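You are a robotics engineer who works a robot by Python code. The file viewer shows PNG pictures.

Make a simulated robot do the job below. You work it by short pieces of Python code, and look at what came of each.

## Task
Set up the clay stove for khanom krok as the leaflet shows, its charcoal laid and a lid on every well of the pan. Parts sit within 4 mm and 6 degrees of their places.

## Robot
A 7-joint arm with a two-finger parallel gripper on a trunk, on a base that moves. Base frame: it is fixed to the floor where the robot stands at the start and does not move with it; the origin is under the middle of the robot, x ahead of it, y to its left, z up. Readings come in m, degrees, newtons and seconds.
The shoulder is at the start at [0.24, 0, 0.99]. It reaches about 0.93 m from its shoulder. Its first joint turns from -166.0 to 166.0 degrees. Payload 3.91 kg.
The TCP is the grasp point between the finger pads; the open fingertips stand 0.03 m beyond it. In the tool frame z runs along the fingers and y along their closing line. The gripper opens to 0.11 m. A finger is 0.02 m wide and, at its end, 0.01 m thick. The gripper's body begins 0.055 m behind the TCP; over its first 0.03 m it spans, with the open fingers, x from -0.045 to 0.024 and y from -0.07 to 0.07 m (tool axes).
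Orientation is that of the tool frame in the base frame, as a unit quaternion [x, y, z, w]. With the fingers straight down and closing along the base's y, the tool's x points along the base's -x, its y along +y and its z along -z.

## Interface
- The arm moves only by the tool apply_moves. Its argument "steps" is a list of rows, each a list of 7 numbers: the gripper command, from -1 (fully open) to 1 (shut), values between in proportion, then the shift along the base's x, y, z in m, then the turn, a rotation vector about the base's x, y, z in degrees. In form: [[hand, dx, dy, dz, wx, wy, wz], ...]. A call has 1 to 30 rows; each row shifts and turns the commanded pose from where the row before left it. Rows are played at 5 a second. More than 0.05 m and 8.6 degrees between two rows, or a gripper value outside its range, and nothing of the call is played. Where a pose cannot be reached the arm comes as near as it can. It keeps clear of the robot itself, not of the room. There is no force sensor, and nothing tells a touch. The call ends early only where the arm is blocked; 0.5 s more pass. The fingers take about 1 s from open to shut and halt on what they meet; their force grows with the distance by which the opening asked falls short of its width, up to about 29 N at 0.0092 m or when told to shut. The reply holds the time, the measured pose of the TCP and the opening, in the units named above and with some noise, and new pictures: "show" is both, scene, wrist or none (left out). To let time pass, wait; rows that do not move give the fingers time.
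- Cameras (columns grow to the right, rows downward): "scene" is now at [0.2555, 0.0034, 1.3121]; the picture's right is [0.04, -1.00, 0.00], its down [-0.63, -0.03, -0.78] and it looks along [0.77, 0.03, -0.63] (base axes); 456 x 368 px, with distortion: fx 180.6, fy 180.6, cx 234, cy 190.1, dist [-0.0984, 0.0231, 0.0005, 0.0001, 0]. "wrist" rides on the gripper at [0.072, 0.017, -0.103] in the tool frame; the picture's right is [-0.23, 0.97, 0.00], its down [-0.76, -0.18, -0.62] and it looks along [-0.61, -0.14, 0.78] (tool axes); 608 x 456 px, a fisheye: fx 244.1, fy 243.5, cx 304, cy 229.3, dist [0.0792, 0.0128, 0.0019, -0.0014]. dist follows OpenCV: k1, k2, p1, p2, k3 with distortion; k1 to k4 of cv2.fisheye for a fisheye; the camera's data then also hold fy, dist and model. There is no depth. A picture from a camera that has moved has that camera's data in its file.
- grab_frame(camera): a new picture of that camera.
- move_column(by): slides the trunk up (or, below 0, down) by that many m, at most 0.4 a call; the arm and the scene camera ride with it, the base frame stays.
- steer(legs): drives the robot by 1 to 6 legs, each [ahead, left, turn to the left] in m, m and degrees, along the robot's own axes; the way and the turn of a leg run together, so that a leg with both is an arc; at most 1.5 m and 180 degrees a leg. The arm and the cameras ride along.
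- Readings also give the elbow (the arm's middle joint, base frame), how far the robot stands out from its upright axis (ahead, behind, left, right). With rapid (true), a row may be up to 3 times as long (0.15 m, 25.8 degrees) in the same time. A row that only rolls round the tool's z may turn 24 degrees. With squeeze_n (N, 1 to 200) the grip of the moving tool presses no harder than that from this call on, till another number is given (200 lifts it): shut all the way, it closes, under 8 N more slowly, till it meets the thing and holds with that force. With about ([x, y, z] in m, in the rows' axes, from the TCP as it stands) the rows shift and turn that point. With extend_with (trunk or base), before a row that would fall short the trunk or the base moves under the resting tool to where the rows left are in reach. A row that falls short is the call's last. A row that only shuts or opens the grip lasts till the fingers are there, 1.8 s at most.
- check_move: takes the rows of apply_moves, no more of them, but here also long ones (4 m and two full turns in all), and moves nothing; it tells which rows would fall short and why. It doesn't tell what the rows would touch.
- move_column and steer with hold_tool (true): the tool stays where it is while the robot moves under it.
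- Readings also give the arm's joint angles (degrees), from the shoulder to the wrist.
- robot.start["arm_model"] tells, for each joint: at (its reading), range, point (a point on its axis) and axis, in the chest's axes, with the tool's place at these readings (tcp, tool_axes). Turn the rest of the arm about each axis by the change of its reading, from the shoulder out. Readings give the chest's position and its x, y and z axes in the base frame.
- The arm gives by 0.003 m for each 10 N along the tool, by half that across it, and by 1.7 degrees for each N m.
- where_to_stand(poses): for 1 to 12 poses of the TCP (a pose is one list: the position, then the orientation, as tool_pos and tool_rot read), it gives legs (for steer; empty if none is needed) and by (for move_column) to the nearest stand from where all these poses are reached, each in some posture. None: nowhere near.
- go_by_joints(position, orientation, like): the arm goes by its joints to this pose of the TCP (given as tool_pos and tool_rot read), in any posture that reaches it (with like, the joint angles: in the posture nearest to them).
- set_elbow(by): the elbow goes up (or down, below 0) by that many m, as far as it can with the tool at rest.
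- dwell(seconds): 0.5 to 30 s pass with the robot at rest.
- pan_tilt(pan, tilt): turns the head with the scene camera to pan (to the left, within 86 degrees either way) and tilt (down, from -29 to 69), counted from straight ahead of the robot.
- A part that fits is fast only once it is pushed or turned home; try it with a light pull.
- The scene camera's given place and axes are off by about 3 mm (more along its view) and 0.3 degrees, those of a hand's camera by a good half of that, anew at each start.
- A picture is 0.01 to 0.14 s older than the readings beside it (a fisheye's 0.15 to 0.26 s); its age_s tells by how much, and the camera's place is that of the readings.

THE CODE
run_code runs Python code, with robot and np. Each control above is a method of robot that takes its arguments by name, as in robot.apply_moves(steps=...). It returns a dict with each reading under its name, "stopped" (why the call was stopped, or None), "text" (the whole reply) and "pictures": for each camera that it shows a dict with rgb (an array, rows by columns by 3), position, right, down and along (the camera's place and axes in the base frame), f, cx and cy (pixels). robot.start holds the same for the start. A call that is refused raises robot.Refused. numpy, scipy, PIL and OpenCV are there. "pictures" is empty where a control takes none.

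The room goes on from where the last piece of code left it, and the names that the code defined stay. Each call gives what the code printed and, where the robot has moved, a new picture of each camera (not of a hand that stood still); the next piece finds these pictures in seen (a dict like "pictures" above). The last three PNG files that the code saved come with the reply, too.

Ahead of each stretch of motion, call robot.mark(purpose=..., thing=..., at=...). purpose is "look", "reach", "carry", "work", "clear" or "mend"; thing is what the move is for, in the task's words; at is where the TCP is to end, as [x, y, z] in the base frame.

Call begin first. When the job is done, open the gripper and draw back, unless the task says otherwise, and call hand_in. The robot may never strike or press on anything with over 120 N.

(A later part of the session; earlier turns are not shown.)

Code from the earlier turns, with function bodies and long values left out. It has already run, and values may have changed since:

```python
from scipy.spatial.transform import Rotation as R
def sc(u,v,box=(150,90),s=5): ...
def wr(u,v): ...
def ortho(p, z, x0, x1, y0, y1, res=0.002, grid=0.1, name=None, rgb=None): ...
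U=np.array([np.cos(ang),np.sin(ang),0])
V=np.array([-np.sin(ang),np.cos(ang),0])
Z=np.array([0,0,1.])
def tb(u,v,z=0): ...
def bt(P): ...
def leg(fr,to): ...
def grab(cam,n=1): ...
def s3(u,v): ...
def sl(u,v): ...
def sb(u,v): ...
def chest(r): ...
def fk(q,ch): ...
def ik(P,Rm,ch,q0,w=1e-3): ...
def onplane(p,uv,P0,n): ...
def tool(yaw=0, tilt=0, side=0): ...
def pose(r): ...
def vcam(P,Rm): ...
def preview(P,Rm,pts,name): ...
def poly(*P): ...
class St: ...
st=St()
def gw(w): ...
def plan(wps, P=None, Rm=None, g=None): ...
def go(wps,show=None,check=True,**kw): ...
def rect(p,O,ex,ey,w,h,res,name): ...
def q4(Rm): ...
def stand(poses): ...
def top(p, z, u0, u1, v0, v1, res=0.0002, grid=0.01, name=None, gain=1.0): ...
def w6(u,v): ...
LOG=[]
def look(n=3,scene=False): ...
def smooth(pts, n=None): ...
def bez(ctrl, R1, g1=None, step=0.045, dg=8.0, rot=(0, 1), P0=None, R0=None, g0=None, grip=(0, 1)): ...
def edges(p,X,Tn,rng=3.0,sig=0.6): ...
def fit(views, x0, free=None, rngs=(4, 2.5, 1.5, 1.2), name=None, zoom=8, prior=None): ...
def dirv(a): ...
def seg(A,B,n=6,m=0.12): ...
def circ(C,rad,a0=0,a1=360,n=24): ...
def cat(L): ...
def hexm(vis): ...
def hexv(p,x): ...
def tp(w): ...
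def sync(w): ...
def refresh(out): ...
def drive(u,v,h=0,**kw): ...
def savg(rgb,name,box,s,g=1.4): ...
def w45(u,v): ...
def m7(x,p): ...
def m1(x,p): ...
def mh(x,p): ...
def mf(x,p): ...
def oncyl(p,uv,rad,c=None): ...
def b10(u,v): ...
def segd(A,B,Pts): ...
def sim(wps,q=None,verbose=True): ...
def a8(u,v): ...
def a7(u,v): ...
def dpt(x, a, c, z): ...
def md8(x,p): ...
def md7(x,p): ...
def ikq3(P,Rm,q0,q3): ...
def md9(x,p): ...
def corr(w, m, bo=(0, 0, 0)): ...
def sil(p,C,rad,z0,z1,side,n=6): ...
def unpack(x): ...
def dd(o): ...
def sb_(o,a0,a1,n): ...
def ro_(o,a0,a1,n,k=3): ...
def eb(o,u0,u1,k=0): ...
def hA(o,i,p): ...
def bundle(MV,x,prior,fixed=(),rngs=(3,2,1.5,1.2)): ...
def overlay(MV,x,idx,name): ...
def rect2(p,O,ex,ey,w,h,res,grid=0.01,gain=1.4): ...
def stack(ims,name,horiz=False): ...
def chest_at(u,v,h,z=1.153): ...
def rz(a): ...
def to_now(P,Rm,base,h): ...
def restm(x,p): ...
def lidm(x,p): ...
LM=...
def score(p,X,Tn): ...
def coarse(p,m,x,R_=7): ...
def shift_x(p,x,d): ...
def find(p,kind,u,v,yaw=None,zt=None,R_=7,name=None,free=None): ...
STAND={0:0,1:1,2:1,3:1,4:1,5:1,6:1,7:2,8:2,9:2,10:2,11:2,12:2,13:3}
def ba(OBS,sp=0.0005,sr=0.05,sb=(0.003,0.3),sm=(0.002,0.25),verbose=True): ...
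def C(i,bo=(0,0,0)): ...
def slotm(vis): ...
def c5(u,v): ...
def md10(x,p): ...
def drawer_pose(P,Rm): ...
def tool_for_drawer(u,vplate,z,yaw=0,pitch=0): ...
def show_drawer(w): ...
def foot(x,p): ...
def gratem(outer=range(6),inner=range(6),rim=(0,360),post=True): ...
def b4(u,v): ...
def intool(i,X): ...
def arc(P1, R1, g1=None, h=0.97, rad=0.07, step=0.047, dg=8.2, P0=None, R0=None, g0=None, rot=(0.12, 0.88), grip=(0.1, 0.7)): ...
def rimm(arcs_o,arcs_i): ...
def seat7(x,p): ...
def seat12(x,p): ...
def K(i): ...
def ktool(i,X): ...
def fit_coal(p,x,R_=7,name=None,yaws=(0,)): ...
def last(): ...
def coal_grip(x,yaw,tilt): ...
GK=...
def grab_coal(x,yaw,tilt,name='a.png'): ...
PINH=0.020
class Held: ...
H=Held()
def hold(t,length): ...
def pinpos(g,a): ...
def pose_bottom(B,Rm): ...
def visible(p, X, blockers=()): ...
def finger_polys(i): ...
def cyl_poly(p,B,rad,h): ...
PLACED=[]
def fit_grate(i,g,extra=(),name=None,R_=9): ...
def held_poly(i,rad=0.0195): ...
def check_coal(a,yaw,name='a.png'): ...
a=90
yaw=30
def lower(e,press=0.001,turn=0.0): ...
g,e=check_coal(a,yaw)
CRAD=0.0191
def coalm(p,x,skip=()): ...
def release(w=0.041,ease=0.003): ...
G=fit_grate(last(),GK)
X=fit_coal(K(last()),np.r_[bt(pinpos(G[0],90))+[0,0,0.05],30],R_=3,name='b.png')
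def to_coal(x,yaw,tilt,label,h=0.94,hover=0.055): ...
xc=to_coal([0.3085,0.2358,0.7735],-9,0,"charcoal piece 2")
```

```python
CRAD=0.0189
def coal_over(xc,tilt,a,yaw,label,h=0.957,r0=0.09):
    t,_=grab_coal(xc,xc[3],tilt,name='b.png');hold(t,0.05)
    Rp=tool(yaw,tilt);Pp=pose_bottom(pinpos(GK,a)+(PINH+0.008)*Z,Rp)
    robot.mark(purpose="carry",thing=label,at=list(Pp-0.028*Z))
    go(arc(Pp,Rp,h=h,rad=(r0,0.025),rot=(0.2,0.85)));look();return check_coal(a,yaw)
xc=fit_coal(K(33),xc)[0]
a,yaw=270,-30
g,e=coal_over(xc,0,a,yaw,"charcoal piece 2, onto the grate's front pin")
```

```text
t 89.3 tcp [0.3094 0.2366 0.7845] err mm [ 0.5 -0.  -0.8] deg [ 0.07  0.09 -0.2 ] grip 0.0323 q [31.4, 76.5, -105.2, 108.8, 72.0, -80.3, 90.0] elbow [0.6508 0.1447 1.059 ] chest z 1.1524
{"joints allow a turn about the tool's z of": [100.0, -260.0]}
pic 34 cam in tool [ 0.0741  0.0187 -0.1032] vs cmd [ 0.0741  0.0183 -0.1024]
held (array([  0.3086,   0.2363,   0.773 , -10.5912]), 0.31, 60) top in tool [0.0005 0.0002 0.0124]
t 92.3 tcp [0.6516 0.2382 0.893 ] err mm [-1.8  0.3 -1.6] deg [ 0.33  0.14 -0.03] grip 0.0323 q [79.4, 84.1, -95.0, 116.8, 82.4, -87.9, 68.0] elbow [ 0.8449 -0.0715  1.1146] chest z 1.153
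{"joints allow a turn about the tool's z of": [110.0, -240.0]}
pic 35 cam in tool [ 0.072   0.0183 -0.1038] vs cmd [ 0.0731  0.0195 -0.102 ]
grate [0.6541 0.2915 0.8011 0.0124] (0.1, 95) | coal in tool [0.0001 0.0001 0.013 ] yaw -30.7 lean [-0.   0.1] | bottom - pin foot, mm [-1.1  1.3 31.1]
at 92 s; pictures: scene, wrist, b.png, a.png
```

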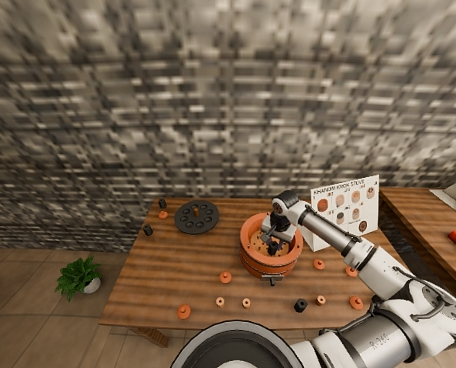

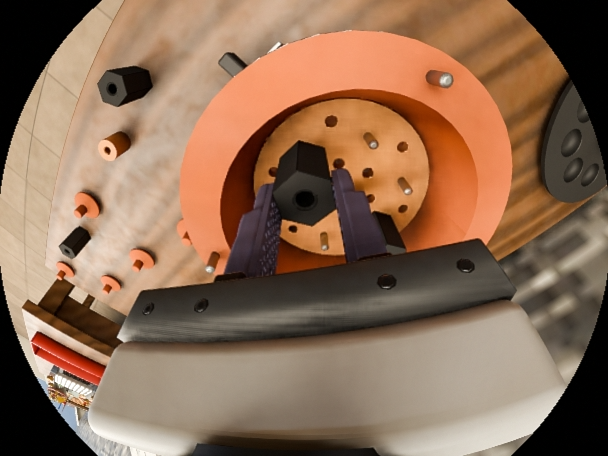

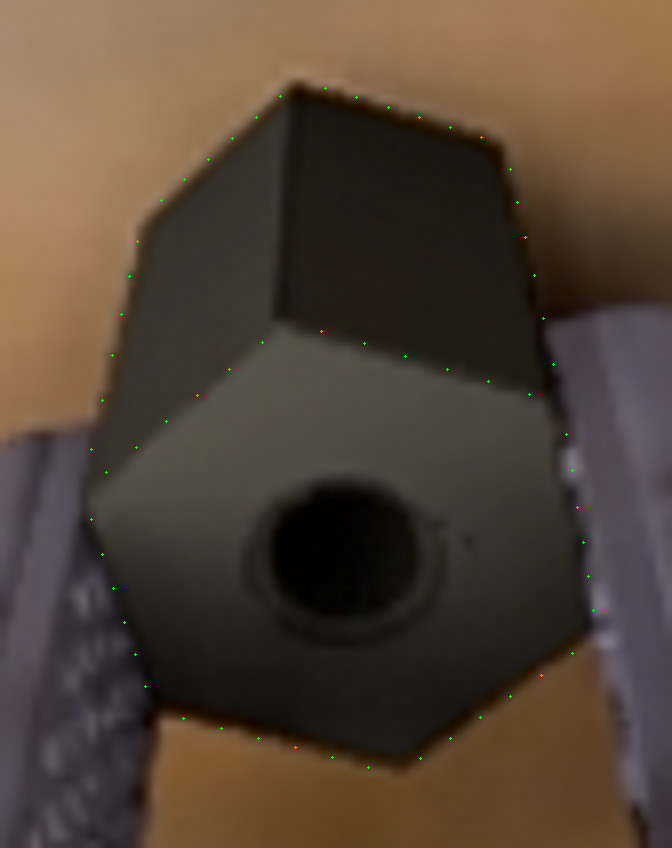

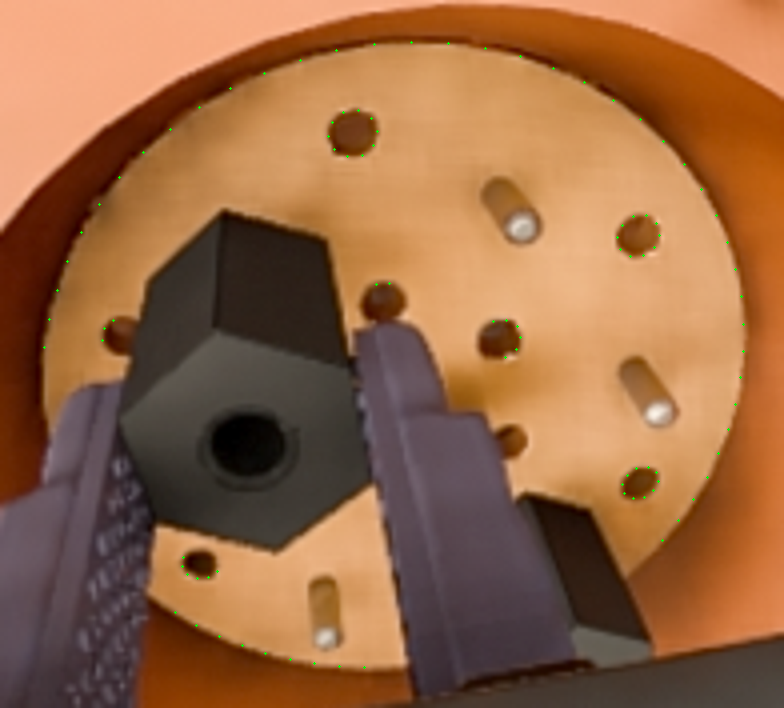

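```python
e=e+np.array([-0.0003,-0.0005,0.001])
r=lower(e,press=0.0015);look();g,e=check_coal(a,yaw)
```

```text
t 93.8 tcp [0.6524 0.2348 0.8649] err mm [-2.5 -2.4  4. ] deg [ 0.48 -0.03 -0.03] grip 0.0327 q [79.6, 81.8, -97.9, 116.2, 78.9, -86.3, 67.6] elbow [ 0.8435 -0.0703  1.1002] chest z 1.1548
{"joints allow a turn about the tool's z of": [110.0, -240.0]}
pic 36 cam in tool [ 0.0712  0.0185 -0.1045] vs cmd [ 0.0753  0.0192 -0.108 ]
grate [ 0.6556  0.2924  0.7985 -0.1106] (0.2, 78) | coal in tool [0.0002 0.0002 0.0127] yaw -30.2 lean [0.1 0.2] | bottom - pin foot, mm [-1.  -0.2  0.1]
at 94 s; pictures: scene, wrist, a.png
```

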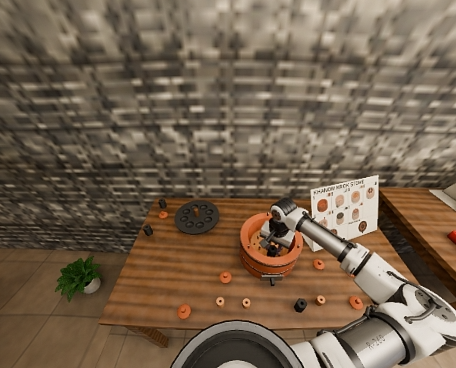

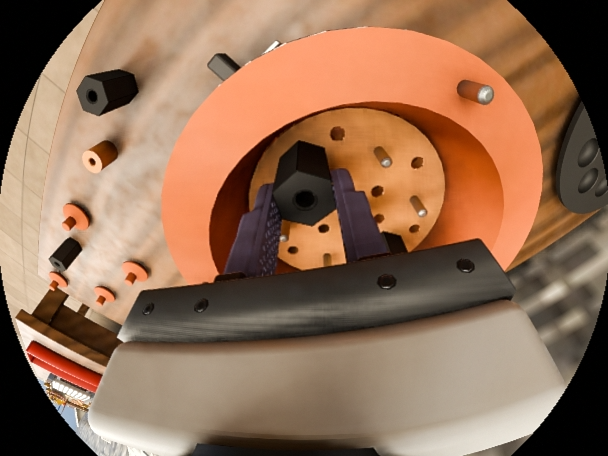

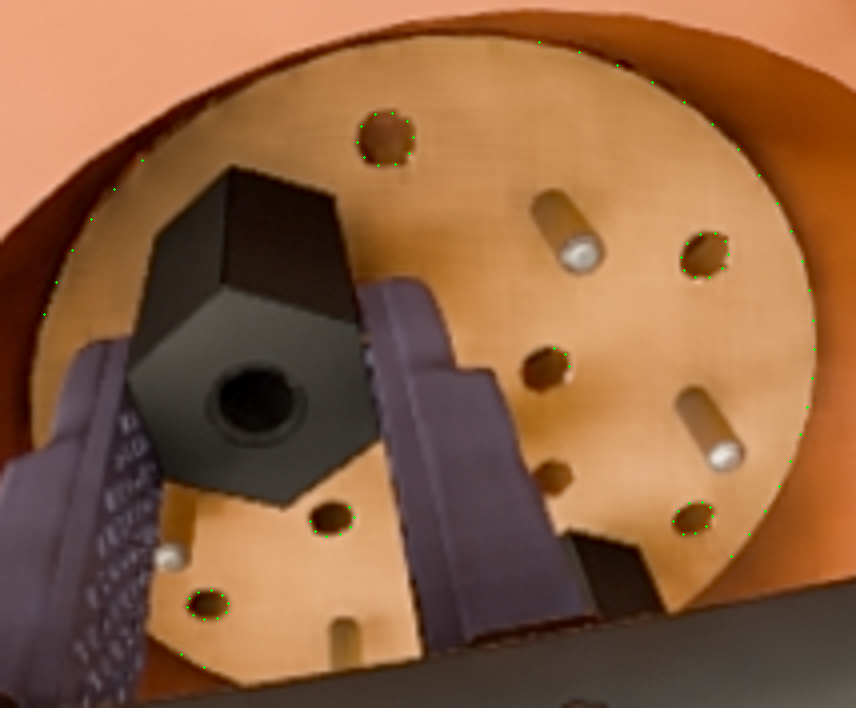

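```python
def done_coal(a,yaw,label,ease=0.003):
    robot.mark(purpose="clear",thing=label,at=list(st.P+0.06*Z))
    go([(st.P+ease*Z,None,gw(0.041))]);look();PLACED.append(a)
    G=fit_grate(last(),GK);X=fit_coal(K(last()),np.r_[bt(pinpos(G[0],a))+[0,0,0.05],yaw],R_=3,name='c.png');print('released: yaw %.1f'%X[0][3],'top - pin foot',(X[0][:3]-bt(pinpos(G[0],a)))*1000,st.r['grip_width'])
done_coal(a,yaw,"charcoal piece 2")
GK[:3]=[0.654,0.2922,0.803]
xc=to_coal([0.7452,0.061,0.773],19,0,"charcoal piece 3")
```

```text
t 94.7 tcp [0.6527 0.2364 0.8627] err mm [-2.2 -0.8 -1.2] deg [ 0.    0.   -0.03] grip 0.0406 q [79.4, 82.0, -98.7, 115.9, 79.0, -85.8, 67.6] elbow [ 0.8434 -0.068   1.1014] chest z 1.1552
{"joints allow a turn about the tool's z of": [110.0, -240.0]}
pic 37 cam in tool [ 0.0733  0.0177 -0.1034] vs cmd [ 0.075   0.0192 -0.1022]
released: yaw -30.1 top - pin foot [-1.0535 -0.1103 49.5929] 0.0406
t 97.6 tcp [0.7432 0.0607 0.8377] err mm [-2.  -0.3 -0.3] deg [ 0.1  -0.05  0.05] grip 0.0516 q [114.2, 82.6, -107.3, 132.8, 72.7, -82.4, 2.0] elbow [ 0.8361 -0.2846  1.0986] chest z 1.1569
{"joints allow a turn about the tool's z of": [100.0, -180.0]}
pic 38 cam in tool [ 0.0722  0.0174 -0.1041] vs cmd [ 0.0719  0.0195 -0.1037]
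(array([ 0.7453,  0.0603,  0.7731, 18.3855]), 0.18, 59)
at 98 s; pictures: scene, wrist, c.png, a.png
```

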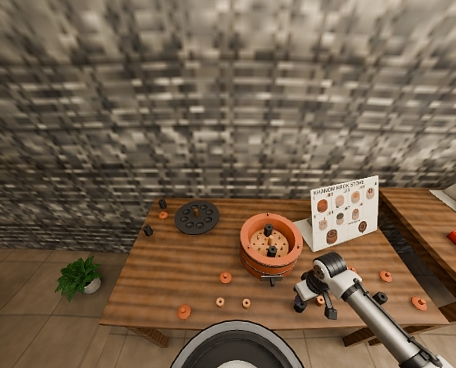

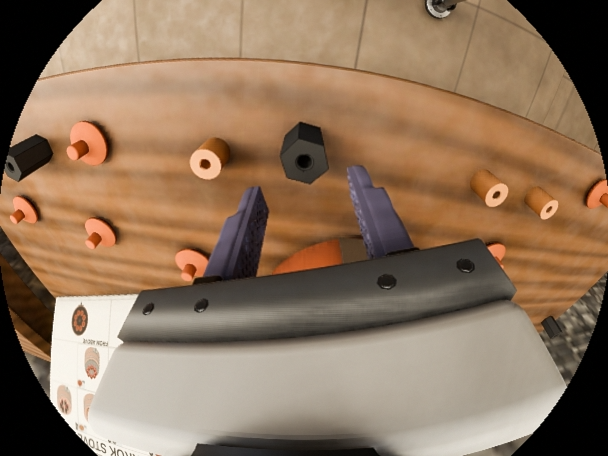

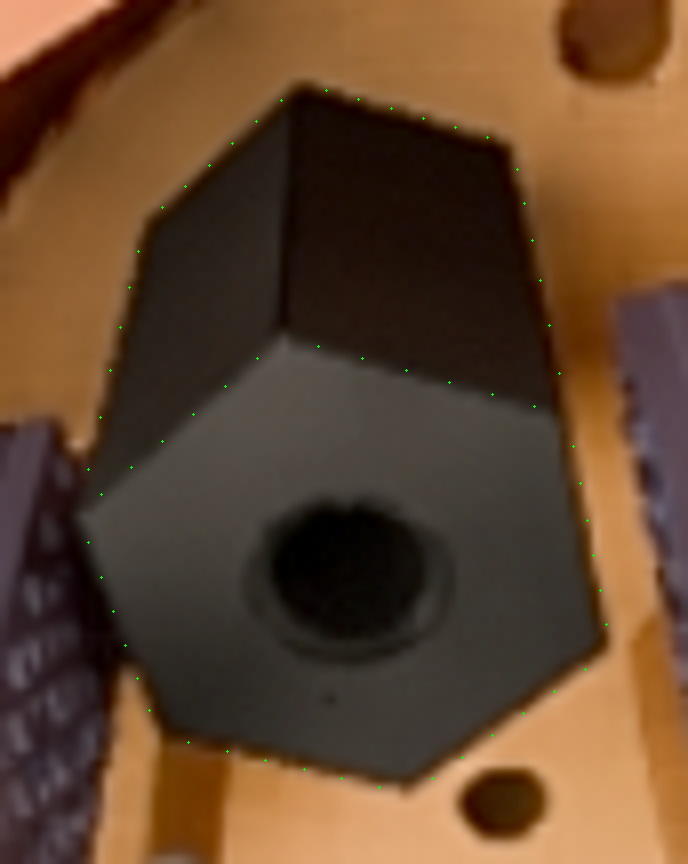

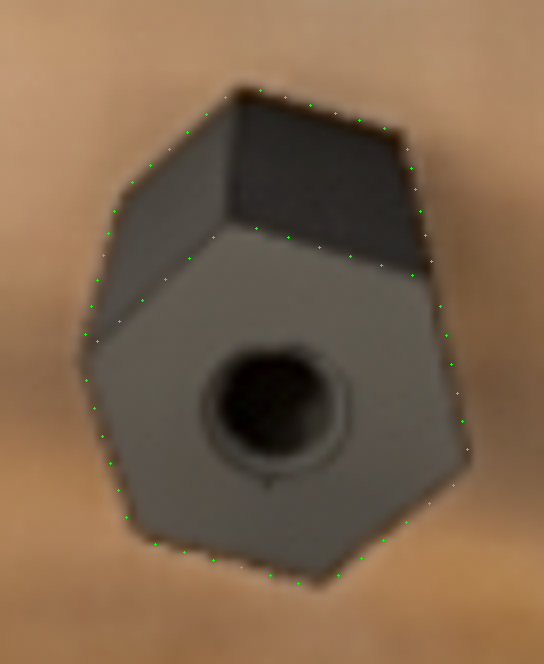

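```python
P,Rm=tp(LOG[21]);Q=onplane(C(21),[b4(*q) for q in [(768,675),(832,672),(862,755),(908,757),(940,850),(975,930),(1015,997),(840,1030)]],P+Rm[:,0]*0.01,Rm[:,0])
print((Q-P)@Rm-[0,LOG[21]['r']['grip_width']/2,0])
a,yaw=210,30
g,e=coal_over(xc,0,a,yaw,"charcoal piece 3, onto the grate's front left pin",r0=0.045)
```

```text
[[ 0.01    0.0013  0.0231]
 [ 0.01    0.0099  0.0202]
 [ 0.01    0.0092 -0.0031]
 [ 0.01    0.0143 -0.0054]
 [ 0.01    0.0131 -0.024 ]
 [ 0.01    0.013  -0.0367]
 [ 0.01    0.014  -0.0459]
 [ 0.01   -0.0012 -0.046 ]]
t 99.7 tcp [0.7428 0.0598 0.7813] err mm [-2.5 -0.4 -1.8] deg [0.15 0.06 0.25] grip 0.0325 q [113.8, 78.4, -114.6, 128.9, 65.2, -78.8, 1.6] elbow [ 0.836  -0.282   1.0679] chest z 1.1569
{"joints allow a turn about the tool's z of": [50.0, -180.0]}
pic 39 cam in tool [ 0.071   0.0167 -0.1034] vs cmd [ 0.071   0.0189 -0.1014]
held (array([ 0.7453,  0.06  ,  0.7735, 17.524 ]), 0.15, 53) top in tool [0.0003 0.0001 0.0096]
t 102.4 tcp [0.6044 0.2616 0.8911] err mm [-1.9 -3.4  0.5] deg [ 0.32 -0.11 -0.01] grip 0.0325 q [71.4, 86.5, -96.4, 114.9, 83.9, -85.4, 14.1] elbow [ 0.8265 -0.0162  1.1271] chest z 1.1522
{"joints allow a turn about the tool's z of": [160.0, -180.0]}
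pic 40 cam in tool [ 0.0716  0.0164 -0.1039] vs cmd [ 0.0741  0.0202 -0.104 ]
grate [ 0.6531  0.293   0.8025 -0.2423] (0.1, 99) | coal in tool [0.0001 0.     0.0097] yaw 29.1 lean [0.1 0.2] | bottom - pin foot, mm [ 1.  -0.7 28.5]
at 102 s; pictures: scene, wrist, b.png, a.png
```

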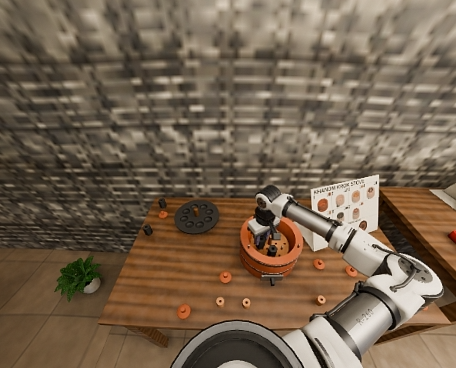

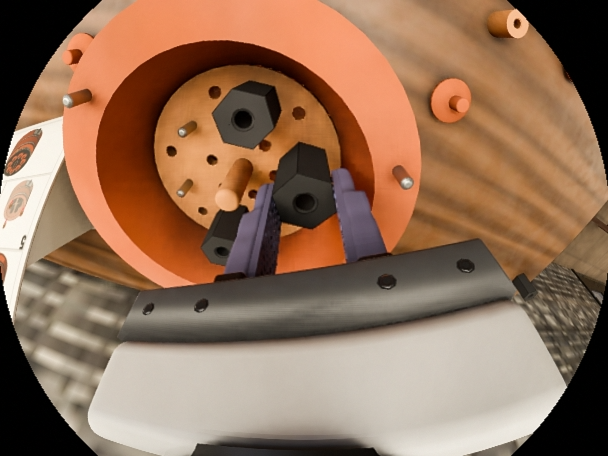

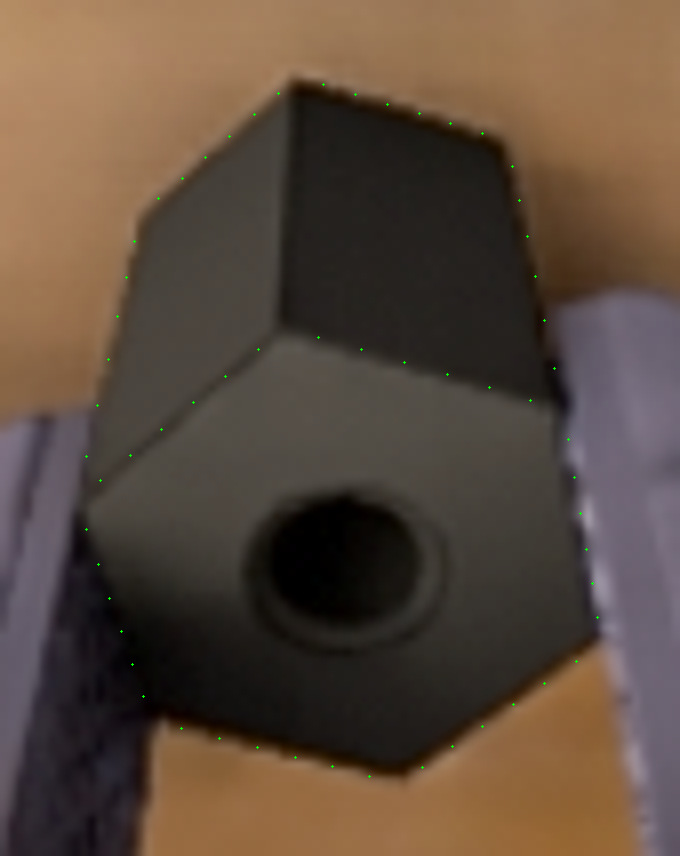

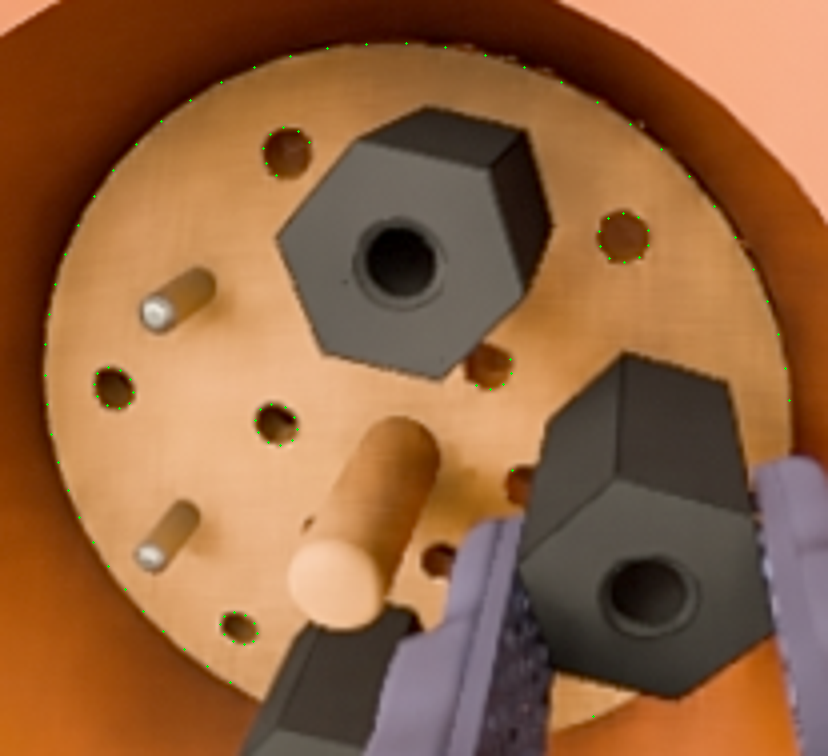

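```python
def seat_coal(a,yaw,e,label):
    lower(e,press=0.0015);look();g,e=check_coal(a,yaw,name='b.png')
    assert e[2]<0.0028 and np.hypot(*e[:2])<0.0028,'not down'
    done_coal(a,yaw,label,ease=0.002)
seat_coal(a,yaw,e,"charcoal piece 3")
xc=to_coal([1.0655,0.072,0.773],6.5,0,"charcoal piece 4")
```

```text
t 103.6 tcp [0.6041 0.2644 0.8637] err mm [-1.1 -1.4  3.1] deg [ 0.43 -0.15 -0.01] grip 0.0325 q [70.7, 84.1, -99.0, 113.5, 80.8, -83.9, 13.9] elbow [ 0.8249 -0.0172  1.1101] chest z 1.1533
{"joints allow a turn about the tool's z of": [170.0, -180.0]}
pic 41 cam in tool [ 0.0708  0.0168 -0.1041] vs cmd [ 0.072   0.0191 -0.1067]
grate [ 0.6532  0.2922  0.8008 -0.0263] (0.11, 100) | coal in tool [0.0003 0.     0.0093] yaw 29.0 lean [0.2 0.2] | bottom - pin foot, mm [-0.2  1.   0.2]
t 104.4 tcp [0.6026 0.2644 0.8604] err mm [-2.6 -1.4 -2.2] deg [ 0.    0.   -0.01] grip 0.0415 q [70.6, 84.0, -99.2, 113.4, 80.8, -84.0, 13.8] elbow [ 0.8254 -0.0204  1.1078] chest z 1.1521
{"joints allow a turn about the tool's z of": [170.0, -180.0]}
pic 42 cam in tool [ 0.0719  0.0162 -0.1055] vs cmd [ 0.0718  0.0192 -0.1033]
released: yaw 29.3 top - pin foot [-0.3059  0.8576 50.4354] 0.0415
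t 107.9 tcp [1.065  0.0702 0.836 ] err mm [-0.5 -1.8 -2. ] deg [ 0.26 -0.02  0.35] grip 0.0517 q [103.8, 81.7, -96.4, 72.4, 84.1, -81.2, -37.2] elbow [ 0.8548 -0.2229  1.0994] chest z 1.1539
{"joints allow a turn about the tool's z of": [210.0, -130.0]}
pic 43 cam in tool [ 0.0727  0.0173 -0.1036] vs cmd [ 0.075   0.0177 -0.1013]
(array([1.0639, 0.0732, 0.7736, 6.2554]), 0.1, 59)
at 108 s; pictures: scene, wrist, b.png, c.png, a.png
```

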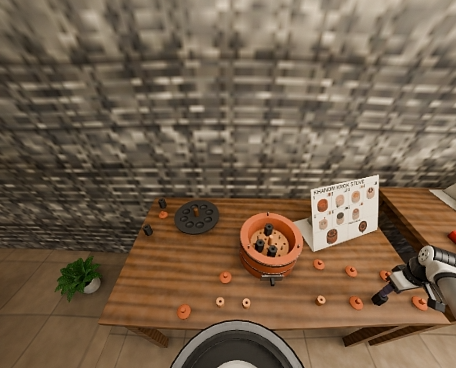

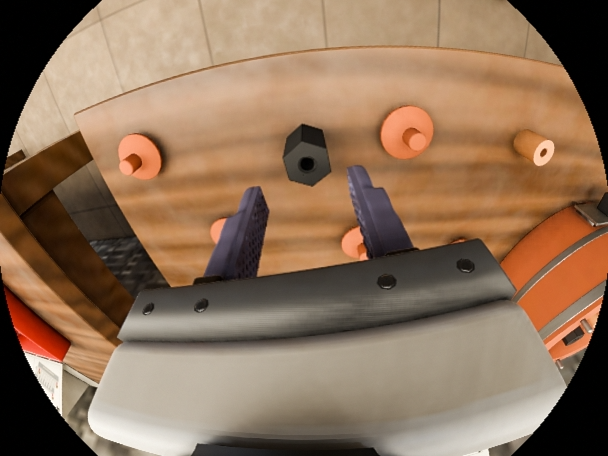

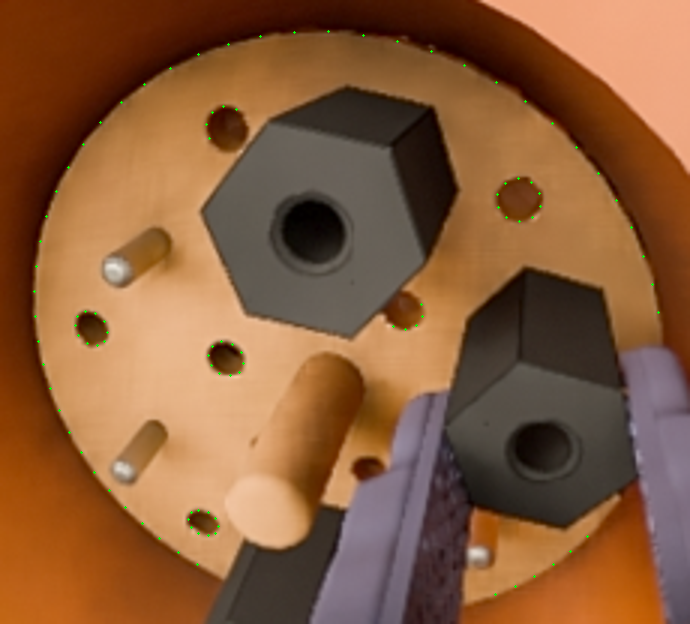

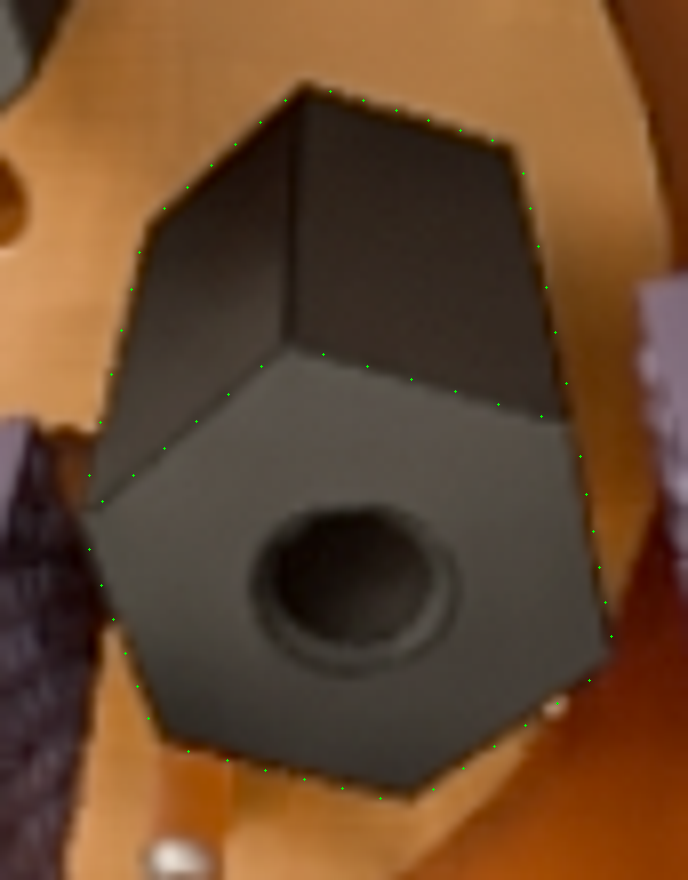

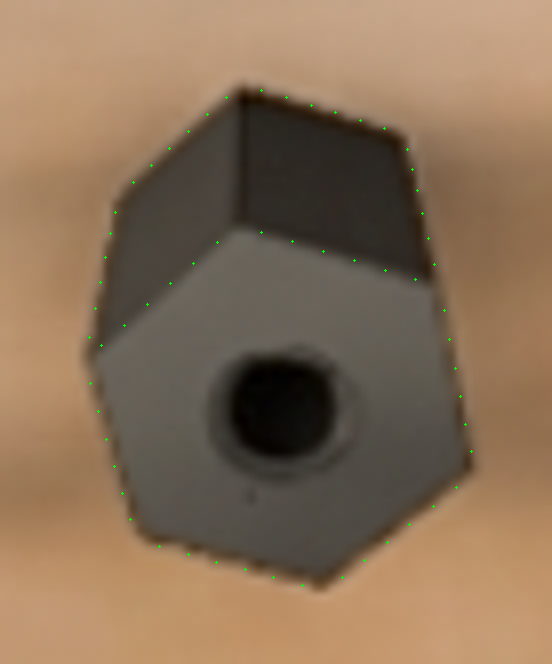

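```python
GK[:3]=[0.6535,0.2924,0.803]
a,yaw=30,30
g,e=coal_over(xc,0,a,yaw,"charcoal piece 4, onto the grate's back right pin",r0=0.11)
```

```text
t 110.1 tcp [1.0637 0.0706 0.7816] err mm [-0.2 -2.6 -2. ] deg [0.16 0.04 0.18] grip 0.0325 q [102.3, 77.3, -98.8, 68.5, 81.3, -77.1, -38.0] elbow [ 0.8487 -0.2076  1.074 ] chest z 1.1553
{"joints allow a turn about the tool's z of": [210.0, -130.0]}
pic 44 cam in tool [ 0.0715  0.0175 -0.1042] vs cmd [ 0.0745  0.0178 -0.102 ]
held (array([1.0639, 0.0731, 0.7735, 5.227 ]), 0.16, 55) top in tool [0.0001 0.     0.01  ]
t 113.7 tcp [0.6991 0.3183 0.8888] err mm [-2.  -1.9 -2.2] deg [ 0.    0.   -0.33] grip 0.0324 q [70.9, 86.4, -95.1, 96.8, 85.8, -85.4, -3.4] elbow [ 0.8315 -0.02    1.1253] chest z 1.1511
{"joints allow a turn about the tool's z of": [180.0, -160.0]}
pic 45 cam in tool [ 0.0729  0.016  -0.1042] vs cmd [ 0.0734  0.0191 -0.102 ]
grate [ 0.6529  0.2922  0.806  -0.1058] (0.15, 108) | coal in tool [0.0003 0.0001 0.0095] yaw 28.9 lean [ 0.1 -0.1] | bottom - pin foot, mm [ 0.6  0.4 25. ]
at 114 s; pictures: scene, wrist, b.png, a.png
```

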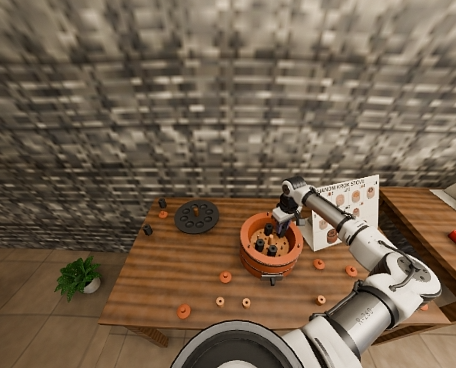

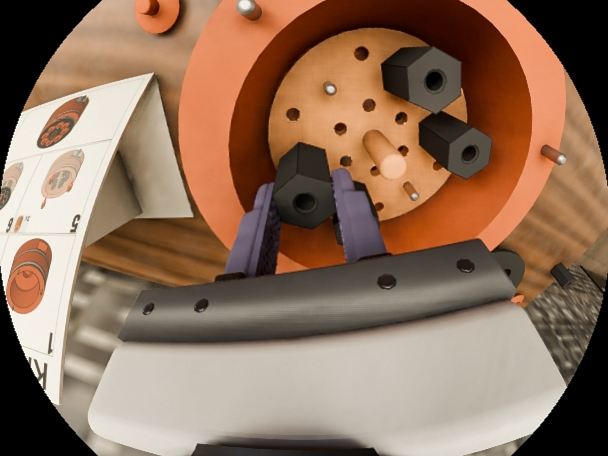

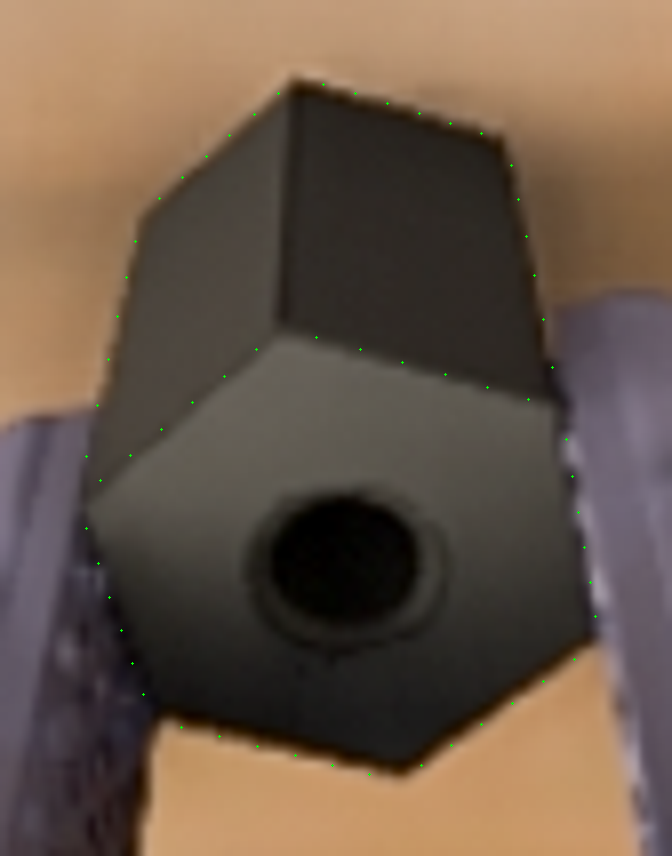

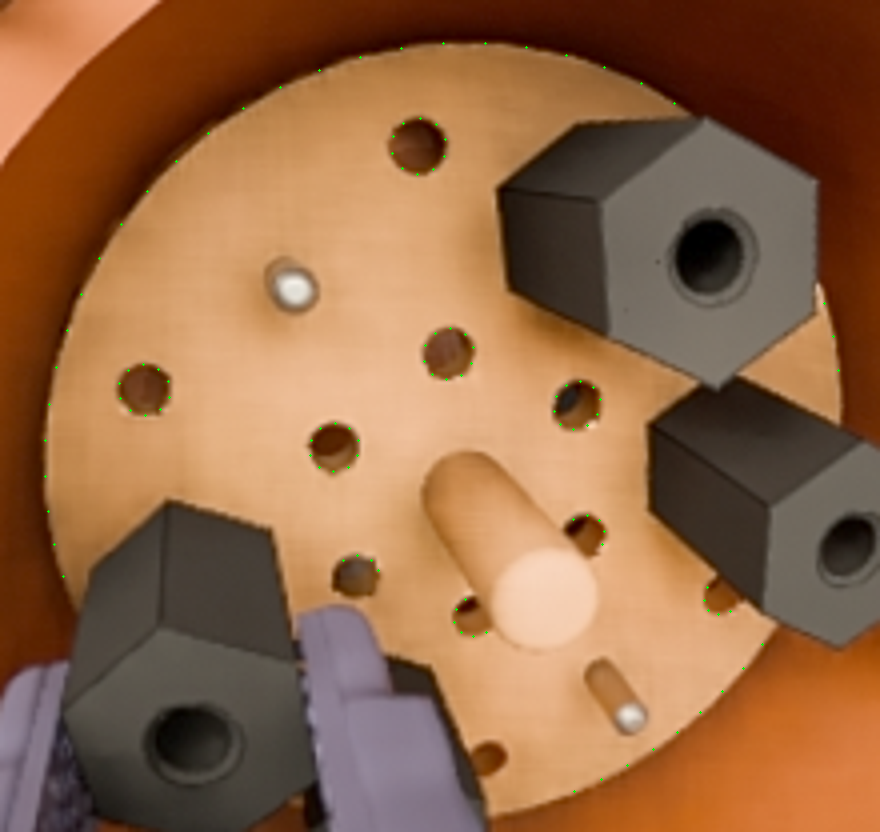

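```python
seat_coal(a,yaw,e,"charcoal piece 4")
print(stand([(tb(0.078,0.597,0.78),tool()),(tb(0.70,0.26,0.9),tool(-30)),(tb(0.446,0.076,0.77),tool())]))
print(stand([(tb(0.078,0.597,0.78),tool()),(tb(0.70,0.26,0.9),tool(-30))]))
for u,v in ((-0.2,0.35),(-0.25,0.3),(-0.15,0.45),(-0.3,0.3),(-0.1,0.5),(0,0.55)):
    print(u,v,stand([(tb(u,v,0.85),tool())]))
```

```text
t 115.0 tcp [0.6992 0.3177 0.8637] err mm [-1.3 -2.1 -0.8] deg [ 0.    0.   -0.33] grip 0.0324 q [70.7, 84.7, -97.4, 96.2, 83.9, -83.2, -3.4] elbow [ 0.8276 -0.0162  1.1156] chest z 1.153
{"joints allow a turn about the tool's z of": [190.0, -160.0]}
pic 46 cam in tool [ 0.0725  0.0153 -0.1051] vs cmd [ 0.0736  0.0178 -0.1043]
grate [ 0.6523  0.2927  0.8043 -0.0068] (0.19, 100) | coal in tool [0.0003 0.0001 0.0092] yaw 28.4 lean [ 0.  -0.2] | bottom - pin foot, mm [ 0.6 -0.7  0.2]
t 115.8 tcp [0.6992 0.3176 0.8637] err mm [-1.3 -2.2 -2.8] deg [0.15 0.07 0.08] grip 0.0412 q [70.8, 84.7, -97.4, 96.3, 83.8, -83.2, -3.6] elbow [ 0.826  -0.0217  1.1175] chest z 1.1529
{"joints allow a turn about the tool's z of": [190.0, -160.0]}
pic 47 cam in tool [ 0.0719  0.0169 -0.104 ] vs cmd [ 0.0735  0.0191 -0.101 ]
released: yaw 29.6 top - pin foot [ 0.3862 -0.4738 48.9997] 0.0412
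(array([ 0.3497, -0.2582]), 30.1, -0.3, [[0.15, 0.15, 0.0], [0.0, 0.0, 30.0]])
(array([ 0.4245, -0.183 ]), 0.1, -0.1, [[0.225, 0.075, 0.0]])
-0.2 0.35 (array([ 0.1998, -0.3334]), 15.1, 0.0, [[0.075, 0.3, 0.0], [0.0, 0.0, 15.0]])
-0.25 0.3 (array([ 0.1998, -0.3334]), 15.1, 0.0, [[0.075, 0.3, 0.0], [0.0, 0.0, 15.0]])
-0.15 0.45 (array([-0.1002, -0.334 ]), 0.1, 0.0, [[0.075, 0.6, 0.0]])
-0.3 0.3 (array([-0.0251, -0.4088]), 0.1, 0.0, [[0.0, 0.525, 0.0]])
-0.1 0.5 (array([-0.2503, -0.2592]), 0.1, 0.0, [[0.15, 0.75, 0.0]])
0 0.55 (array([-0.3256, -0.1094]), 0.1, 0.0, [[0.3, 0.825, 0.0]])
at 116 s; pictures: scene, wrist, b.png, c.png
```

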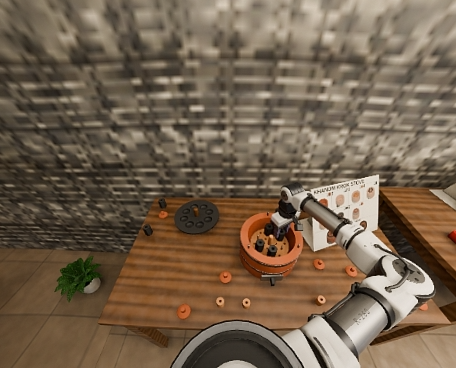

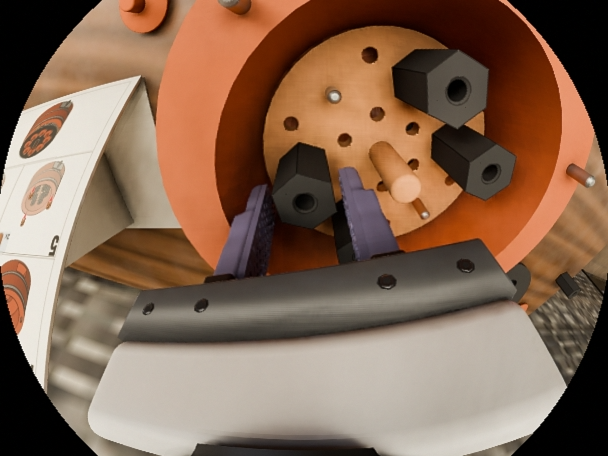

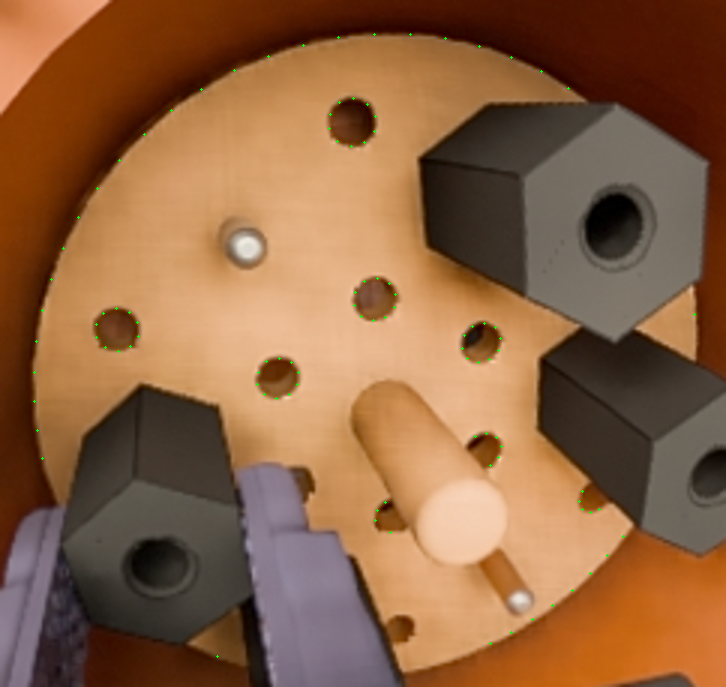

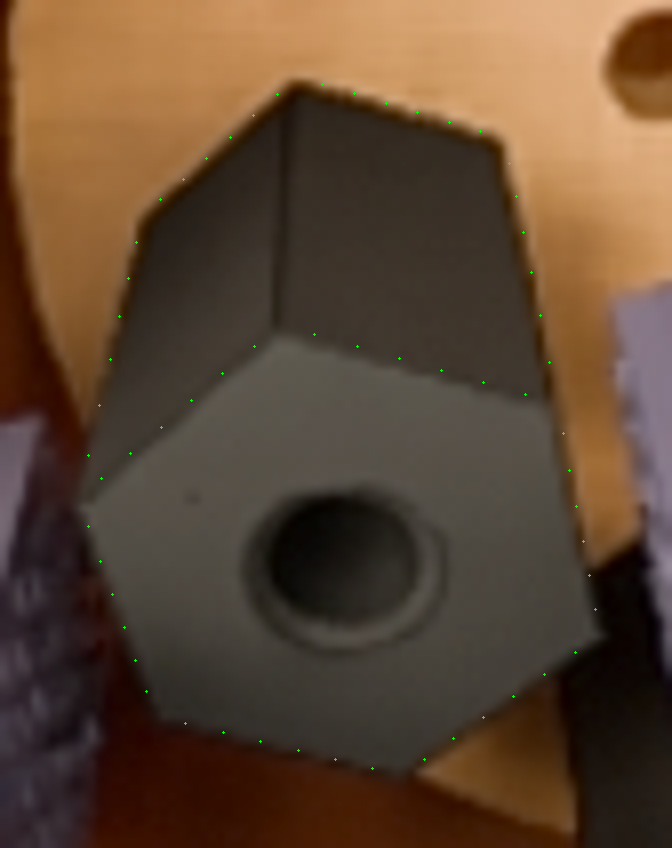

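```python
def test_stand(base,h,seq):
    wps=[(st.P+0.08*Z,st.R,None)];idx=[]
    for P,Rm in seq:
        p,Rr=to_now(P,Rm,base,h);wps.append((p,Rr,None))
    rows=[];P,Rm=st.P,st.R
    for p,Rr,_ in wps:
        rows.append([0.0]+list(map(float,p-P))+list(map(float,np.degrees(R.from_matrix(Rr@Rm.T).as_rotvec()))));P,Rm=p,Rr
    return robot.check_move(steps=rows)['text']
hi=0.945
s1=[(tb(0.078,0.58,0.9),tool(-2,10)),(tb(0.078,0.593,0.783),tool(-2,10)),(tb(0.1,0.57,hi),tool(-2,10)),(tb(0.70,0.265,hi),tool(-30,10)),(tb(0.70,0.265,0.86),tool(-30,10))]
s2=[(tb(0.70,0.265,hi),tool(-30)),(tb(0.47,0.11,0.9),tool(-20)),(tb(0.446,0.076,0.83),tool(-20)),(tb(0.446,0.076,0.765),tool(-20)),(tb(0.47,0.11,0.9),tool(-20)),(tb(0.553,0.236,hi),tool(-20)),(tb(0.544,0.072,0.9),tool(-20)),(tb(0.544,0.072,0.765),tool(-20)),(tb(0.65,0.405,hi),tool(-20)),(tb(0.827,0.076,0.9),tool(-20)),(tb(0.827,0.076,0.765),tool(-20))]
s3_=[(tb(0.3,0.51,0.9),tool()),(tb(0.3,0.51,0.79),tool()),(tb(0.3,0.51,1.0),tool()),(tb(0.652,0.293,1.0),tool()),(tb(0.1,0.52,0.95),tool()),(tb(0.1,0.52,0.765),tool())]
for base,h in (((0.29,-0.30),0),((0.25,-0.325),0),((0.31,-0.295),10),((0.22,-0.345),0)):
    print(base,h,[test_stand(base,h,s)[:170] for s in (s1,s2,s3_)])
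```

```text
(0.29, -0.3) 0 ['every row is in reach', 'would fall short: row 3, 4, 5, 6, 8, 9 (row 3: joint 4 at its end (1 is at the shoulder); short by 0.025 m and 1.0 degrees; another posture of the arm reaches the last po', 'every row is in reach']
(0.25, -0.325) 0 ['every row is in reach', "would fall short: row 8, 9 (row 8: the arm would meet the robot's body; short by 0.044 m and 0.0 degrees; another posture of the arm reaches the last pose; with extend_wi", 'every row is in reach']
(0.31, -0.295) 10 ['every row is in reach', "would fall short: row 3, 4, 5, 6, 7, 8, 9, 10, 11 (row 3: the arm would meet the robot's body; short by 0.171 m and 6.0 degrees; another posture of the arm reaches the la", 'every row is in reach']
(0.22, -0.345) 0 ['every row is in reach', "would fall short: row 8 (row 8: the arm would meet the robot's body; short by 0.03 m and 0.0 degrees; another posture of the arm reaches the last pose; with extend_with t", 'every row is in reach']
at 116 s; pictures: scene, wrist
```

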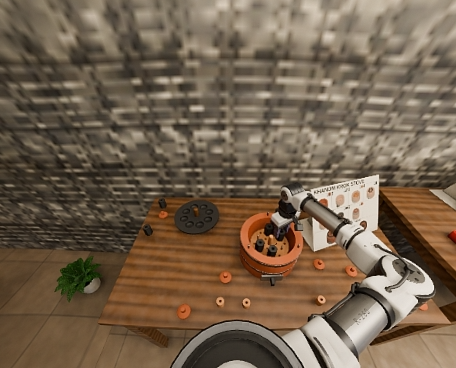

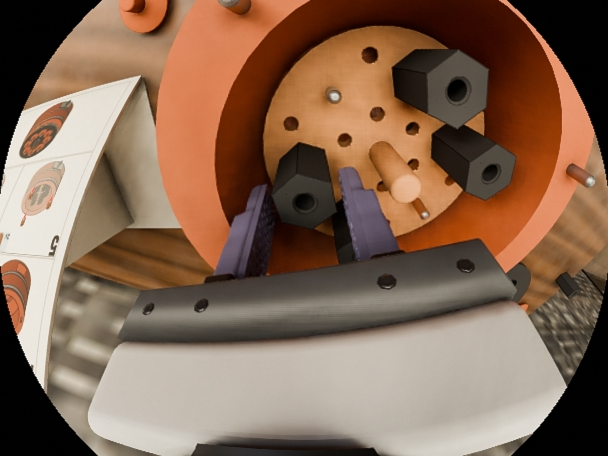

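```python
s1=[(tb(0.078,0.58,0.9),tool(-2,14)),(tb(0.078,0.592,0.783),tool(-2,14)),(tb(0.1,0.57,hi),tool(-2,14)),(tb(0.70,0.265,hi),tool(-30,14)),(tb(0.70,0.265,0.86),tool(-30,14))]
for base,h in (((0.21,-0.345),-10),((0.19,-0.355),-15),((0.22,-0.34),-15)):
    print(base,h,np.hypot(base[0]-.07,base[1]-.02),[test_stand(base,h,s)[:170] for s in (s1,s2,s3_)])
```

```text
(0.21, -0.345) -10 0.39092838218783754 ['every row is in reach', 'every row is in reach', 'every row is in reach']
(0.19, -0.355) -15 0.3937321424522006 ['every row is in reach', 'every row is in reach', 'every row is in reach']
(0.22, -0.34) -15 0.39 ['every row is in reach', 'every row is in reach', 'every row is in reach']
at 116 s; pictures: scene, wrist
```

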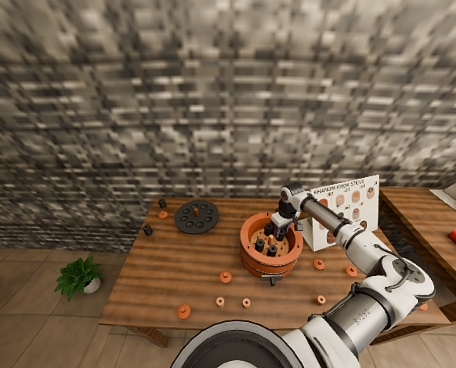

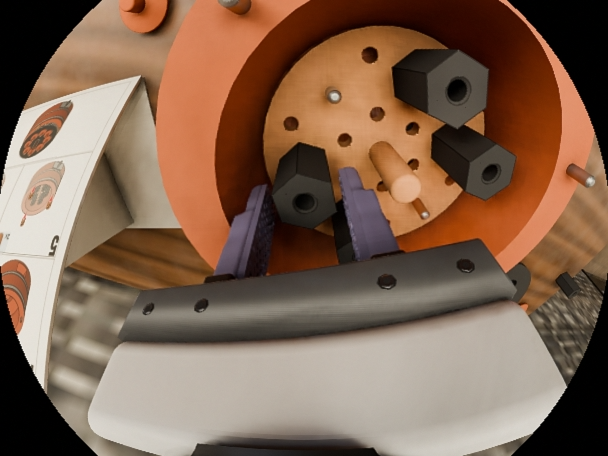

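```python
go([(st.P+0.04*Z,None,None,0.025),(st.P+0.085*Z,None,None)])
look();G=fit_grate(last(),GK);print(G)
xF=np.array([0.077,0.596,0.773]);Pg,Rg=coal_grip(xF,-1.6,14)
robot.mark(purpose="reach",thing="charcoal piece 5",at=list(Pg))
r=drive(0.21,-0.345,-10)
look();STAND.update({i:4 for i in range(21,last())});
p=K(last())
print([(k,find(p,'coal',*LM[k][1:3],None,R_=9)[0][:4]) for k in ('cF1','cF2')])
```

```text
t 117.0 tcp [0.7002 0.3159 0.9494] err mm [-0.3 -3.9 -2.1] deg [0.15 0.07 0.08] grip 0.0412 q [71.4, 89.7, -90.2, 97.9, 89.7, -89.8, -3.4] elbow [ 0.8263 -0.021   1.153 ] chest z 1.1572
{"joints allow a turn about the tool's z of": [180.0, -160.0]}
pic 48 cam in tool [ 0.0713  0.0151 -0.1048] vs cmd [ 0.0748  0.0173 -0.1025]
(array([ 0.6513,  0.2929,  0.8055, -0.059 ,  0.0828,  0.028 ,  0.0659,  0.0048,  0.0521,  0.0081]), 0.11, 119)
t 119.8 None base [ 0.2106 -0.3486] -9.8 tcp [0.5378 0.3318 0.9512] q [71.4, 89.7, -90.2, 97.9, 89.7, -89.8, -3.4] elbow [ 0.6051 -0.0215  1.1544] chest z 1.1564 {}
pic 49 cam in tool [ 0.0714  0.016  -0.105 ] vs cmd [ 0.072  0.017 -0.103]
[('cF1', array([0.0577, 0.4007, 0.7725, 8.2109])), ('cF2', array([  0.0663,   0.5642,   0.7725, -18.9163]))]
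at 120 s; pictures: scene, wrist
```

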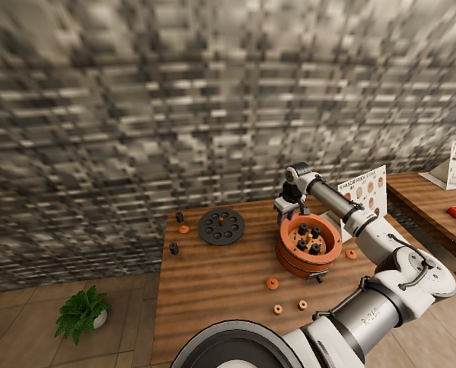

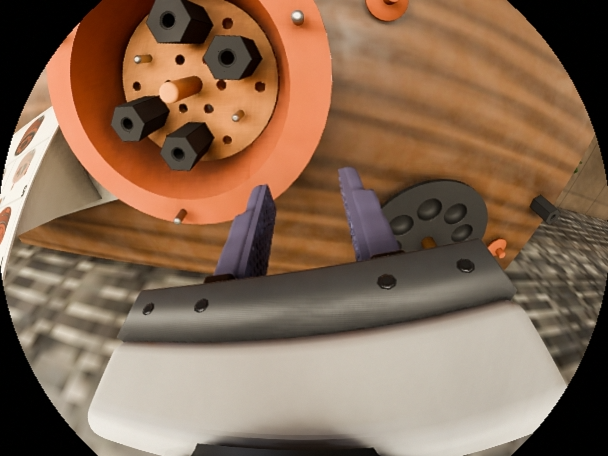

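```python
G=fit_grate(last(),GK,name='b.png');print(G);GK[:4]=G[0][:4]
def to_coal(x,yaw,tilt,label,h=0.94,hover=0.055):
    Pg,Rg=coal_grip(x,yaw,tilt)
    robot.mark(purpose="reach",thing=label,at=list(Pg))
    go(arc(Pg+hover*Z,Rg,gw(0.052),h=h,rad=(0.025,0.07),grip=(0.3,0.7),rot=(0.2,0.85)));look()
    X=fit_coal(K(last()),np.r_[x[:3],yaw],name='a.png',yaws=(-6,0,6),R_=12);print(X);return X[0]
xc=to_coal([0.076,0.596,0.773],-1.6,14,"charcoal piece 5")
```

```text
(array([ 0.6517,  0.2898,  0.8052, -0.112 ,  0.0828,  0.028 ,  0.0659,  0.0048,  0.0521,  0.0081]), 0.1, 118)
t 123.3 tcp [0.0726 0.5915 0.8353] err mm [-3.2  0.3 -2.1] deg [ 0.01  0.   -0.02] grip 0.0525 q [-2.1, 80.2, -93.0, 46.4, 75.3, -70.6, 43.1] elbow [0.2683 0.245  1.0945] chest z 1.1569
{"joints allow a turn about the tool's z of": [130.0, -210.0]}
pic 50 cam in tool [ 0.0713  0.0177 -0.1035] vs cmd [ 0.0716  0.021  -0.1014]
(array([ 0.0825,  0.5926,  0.7747, -0.0414]), 0.24, 58)
at 123 s; pictures: scene, wrist, b.png, a.png
```

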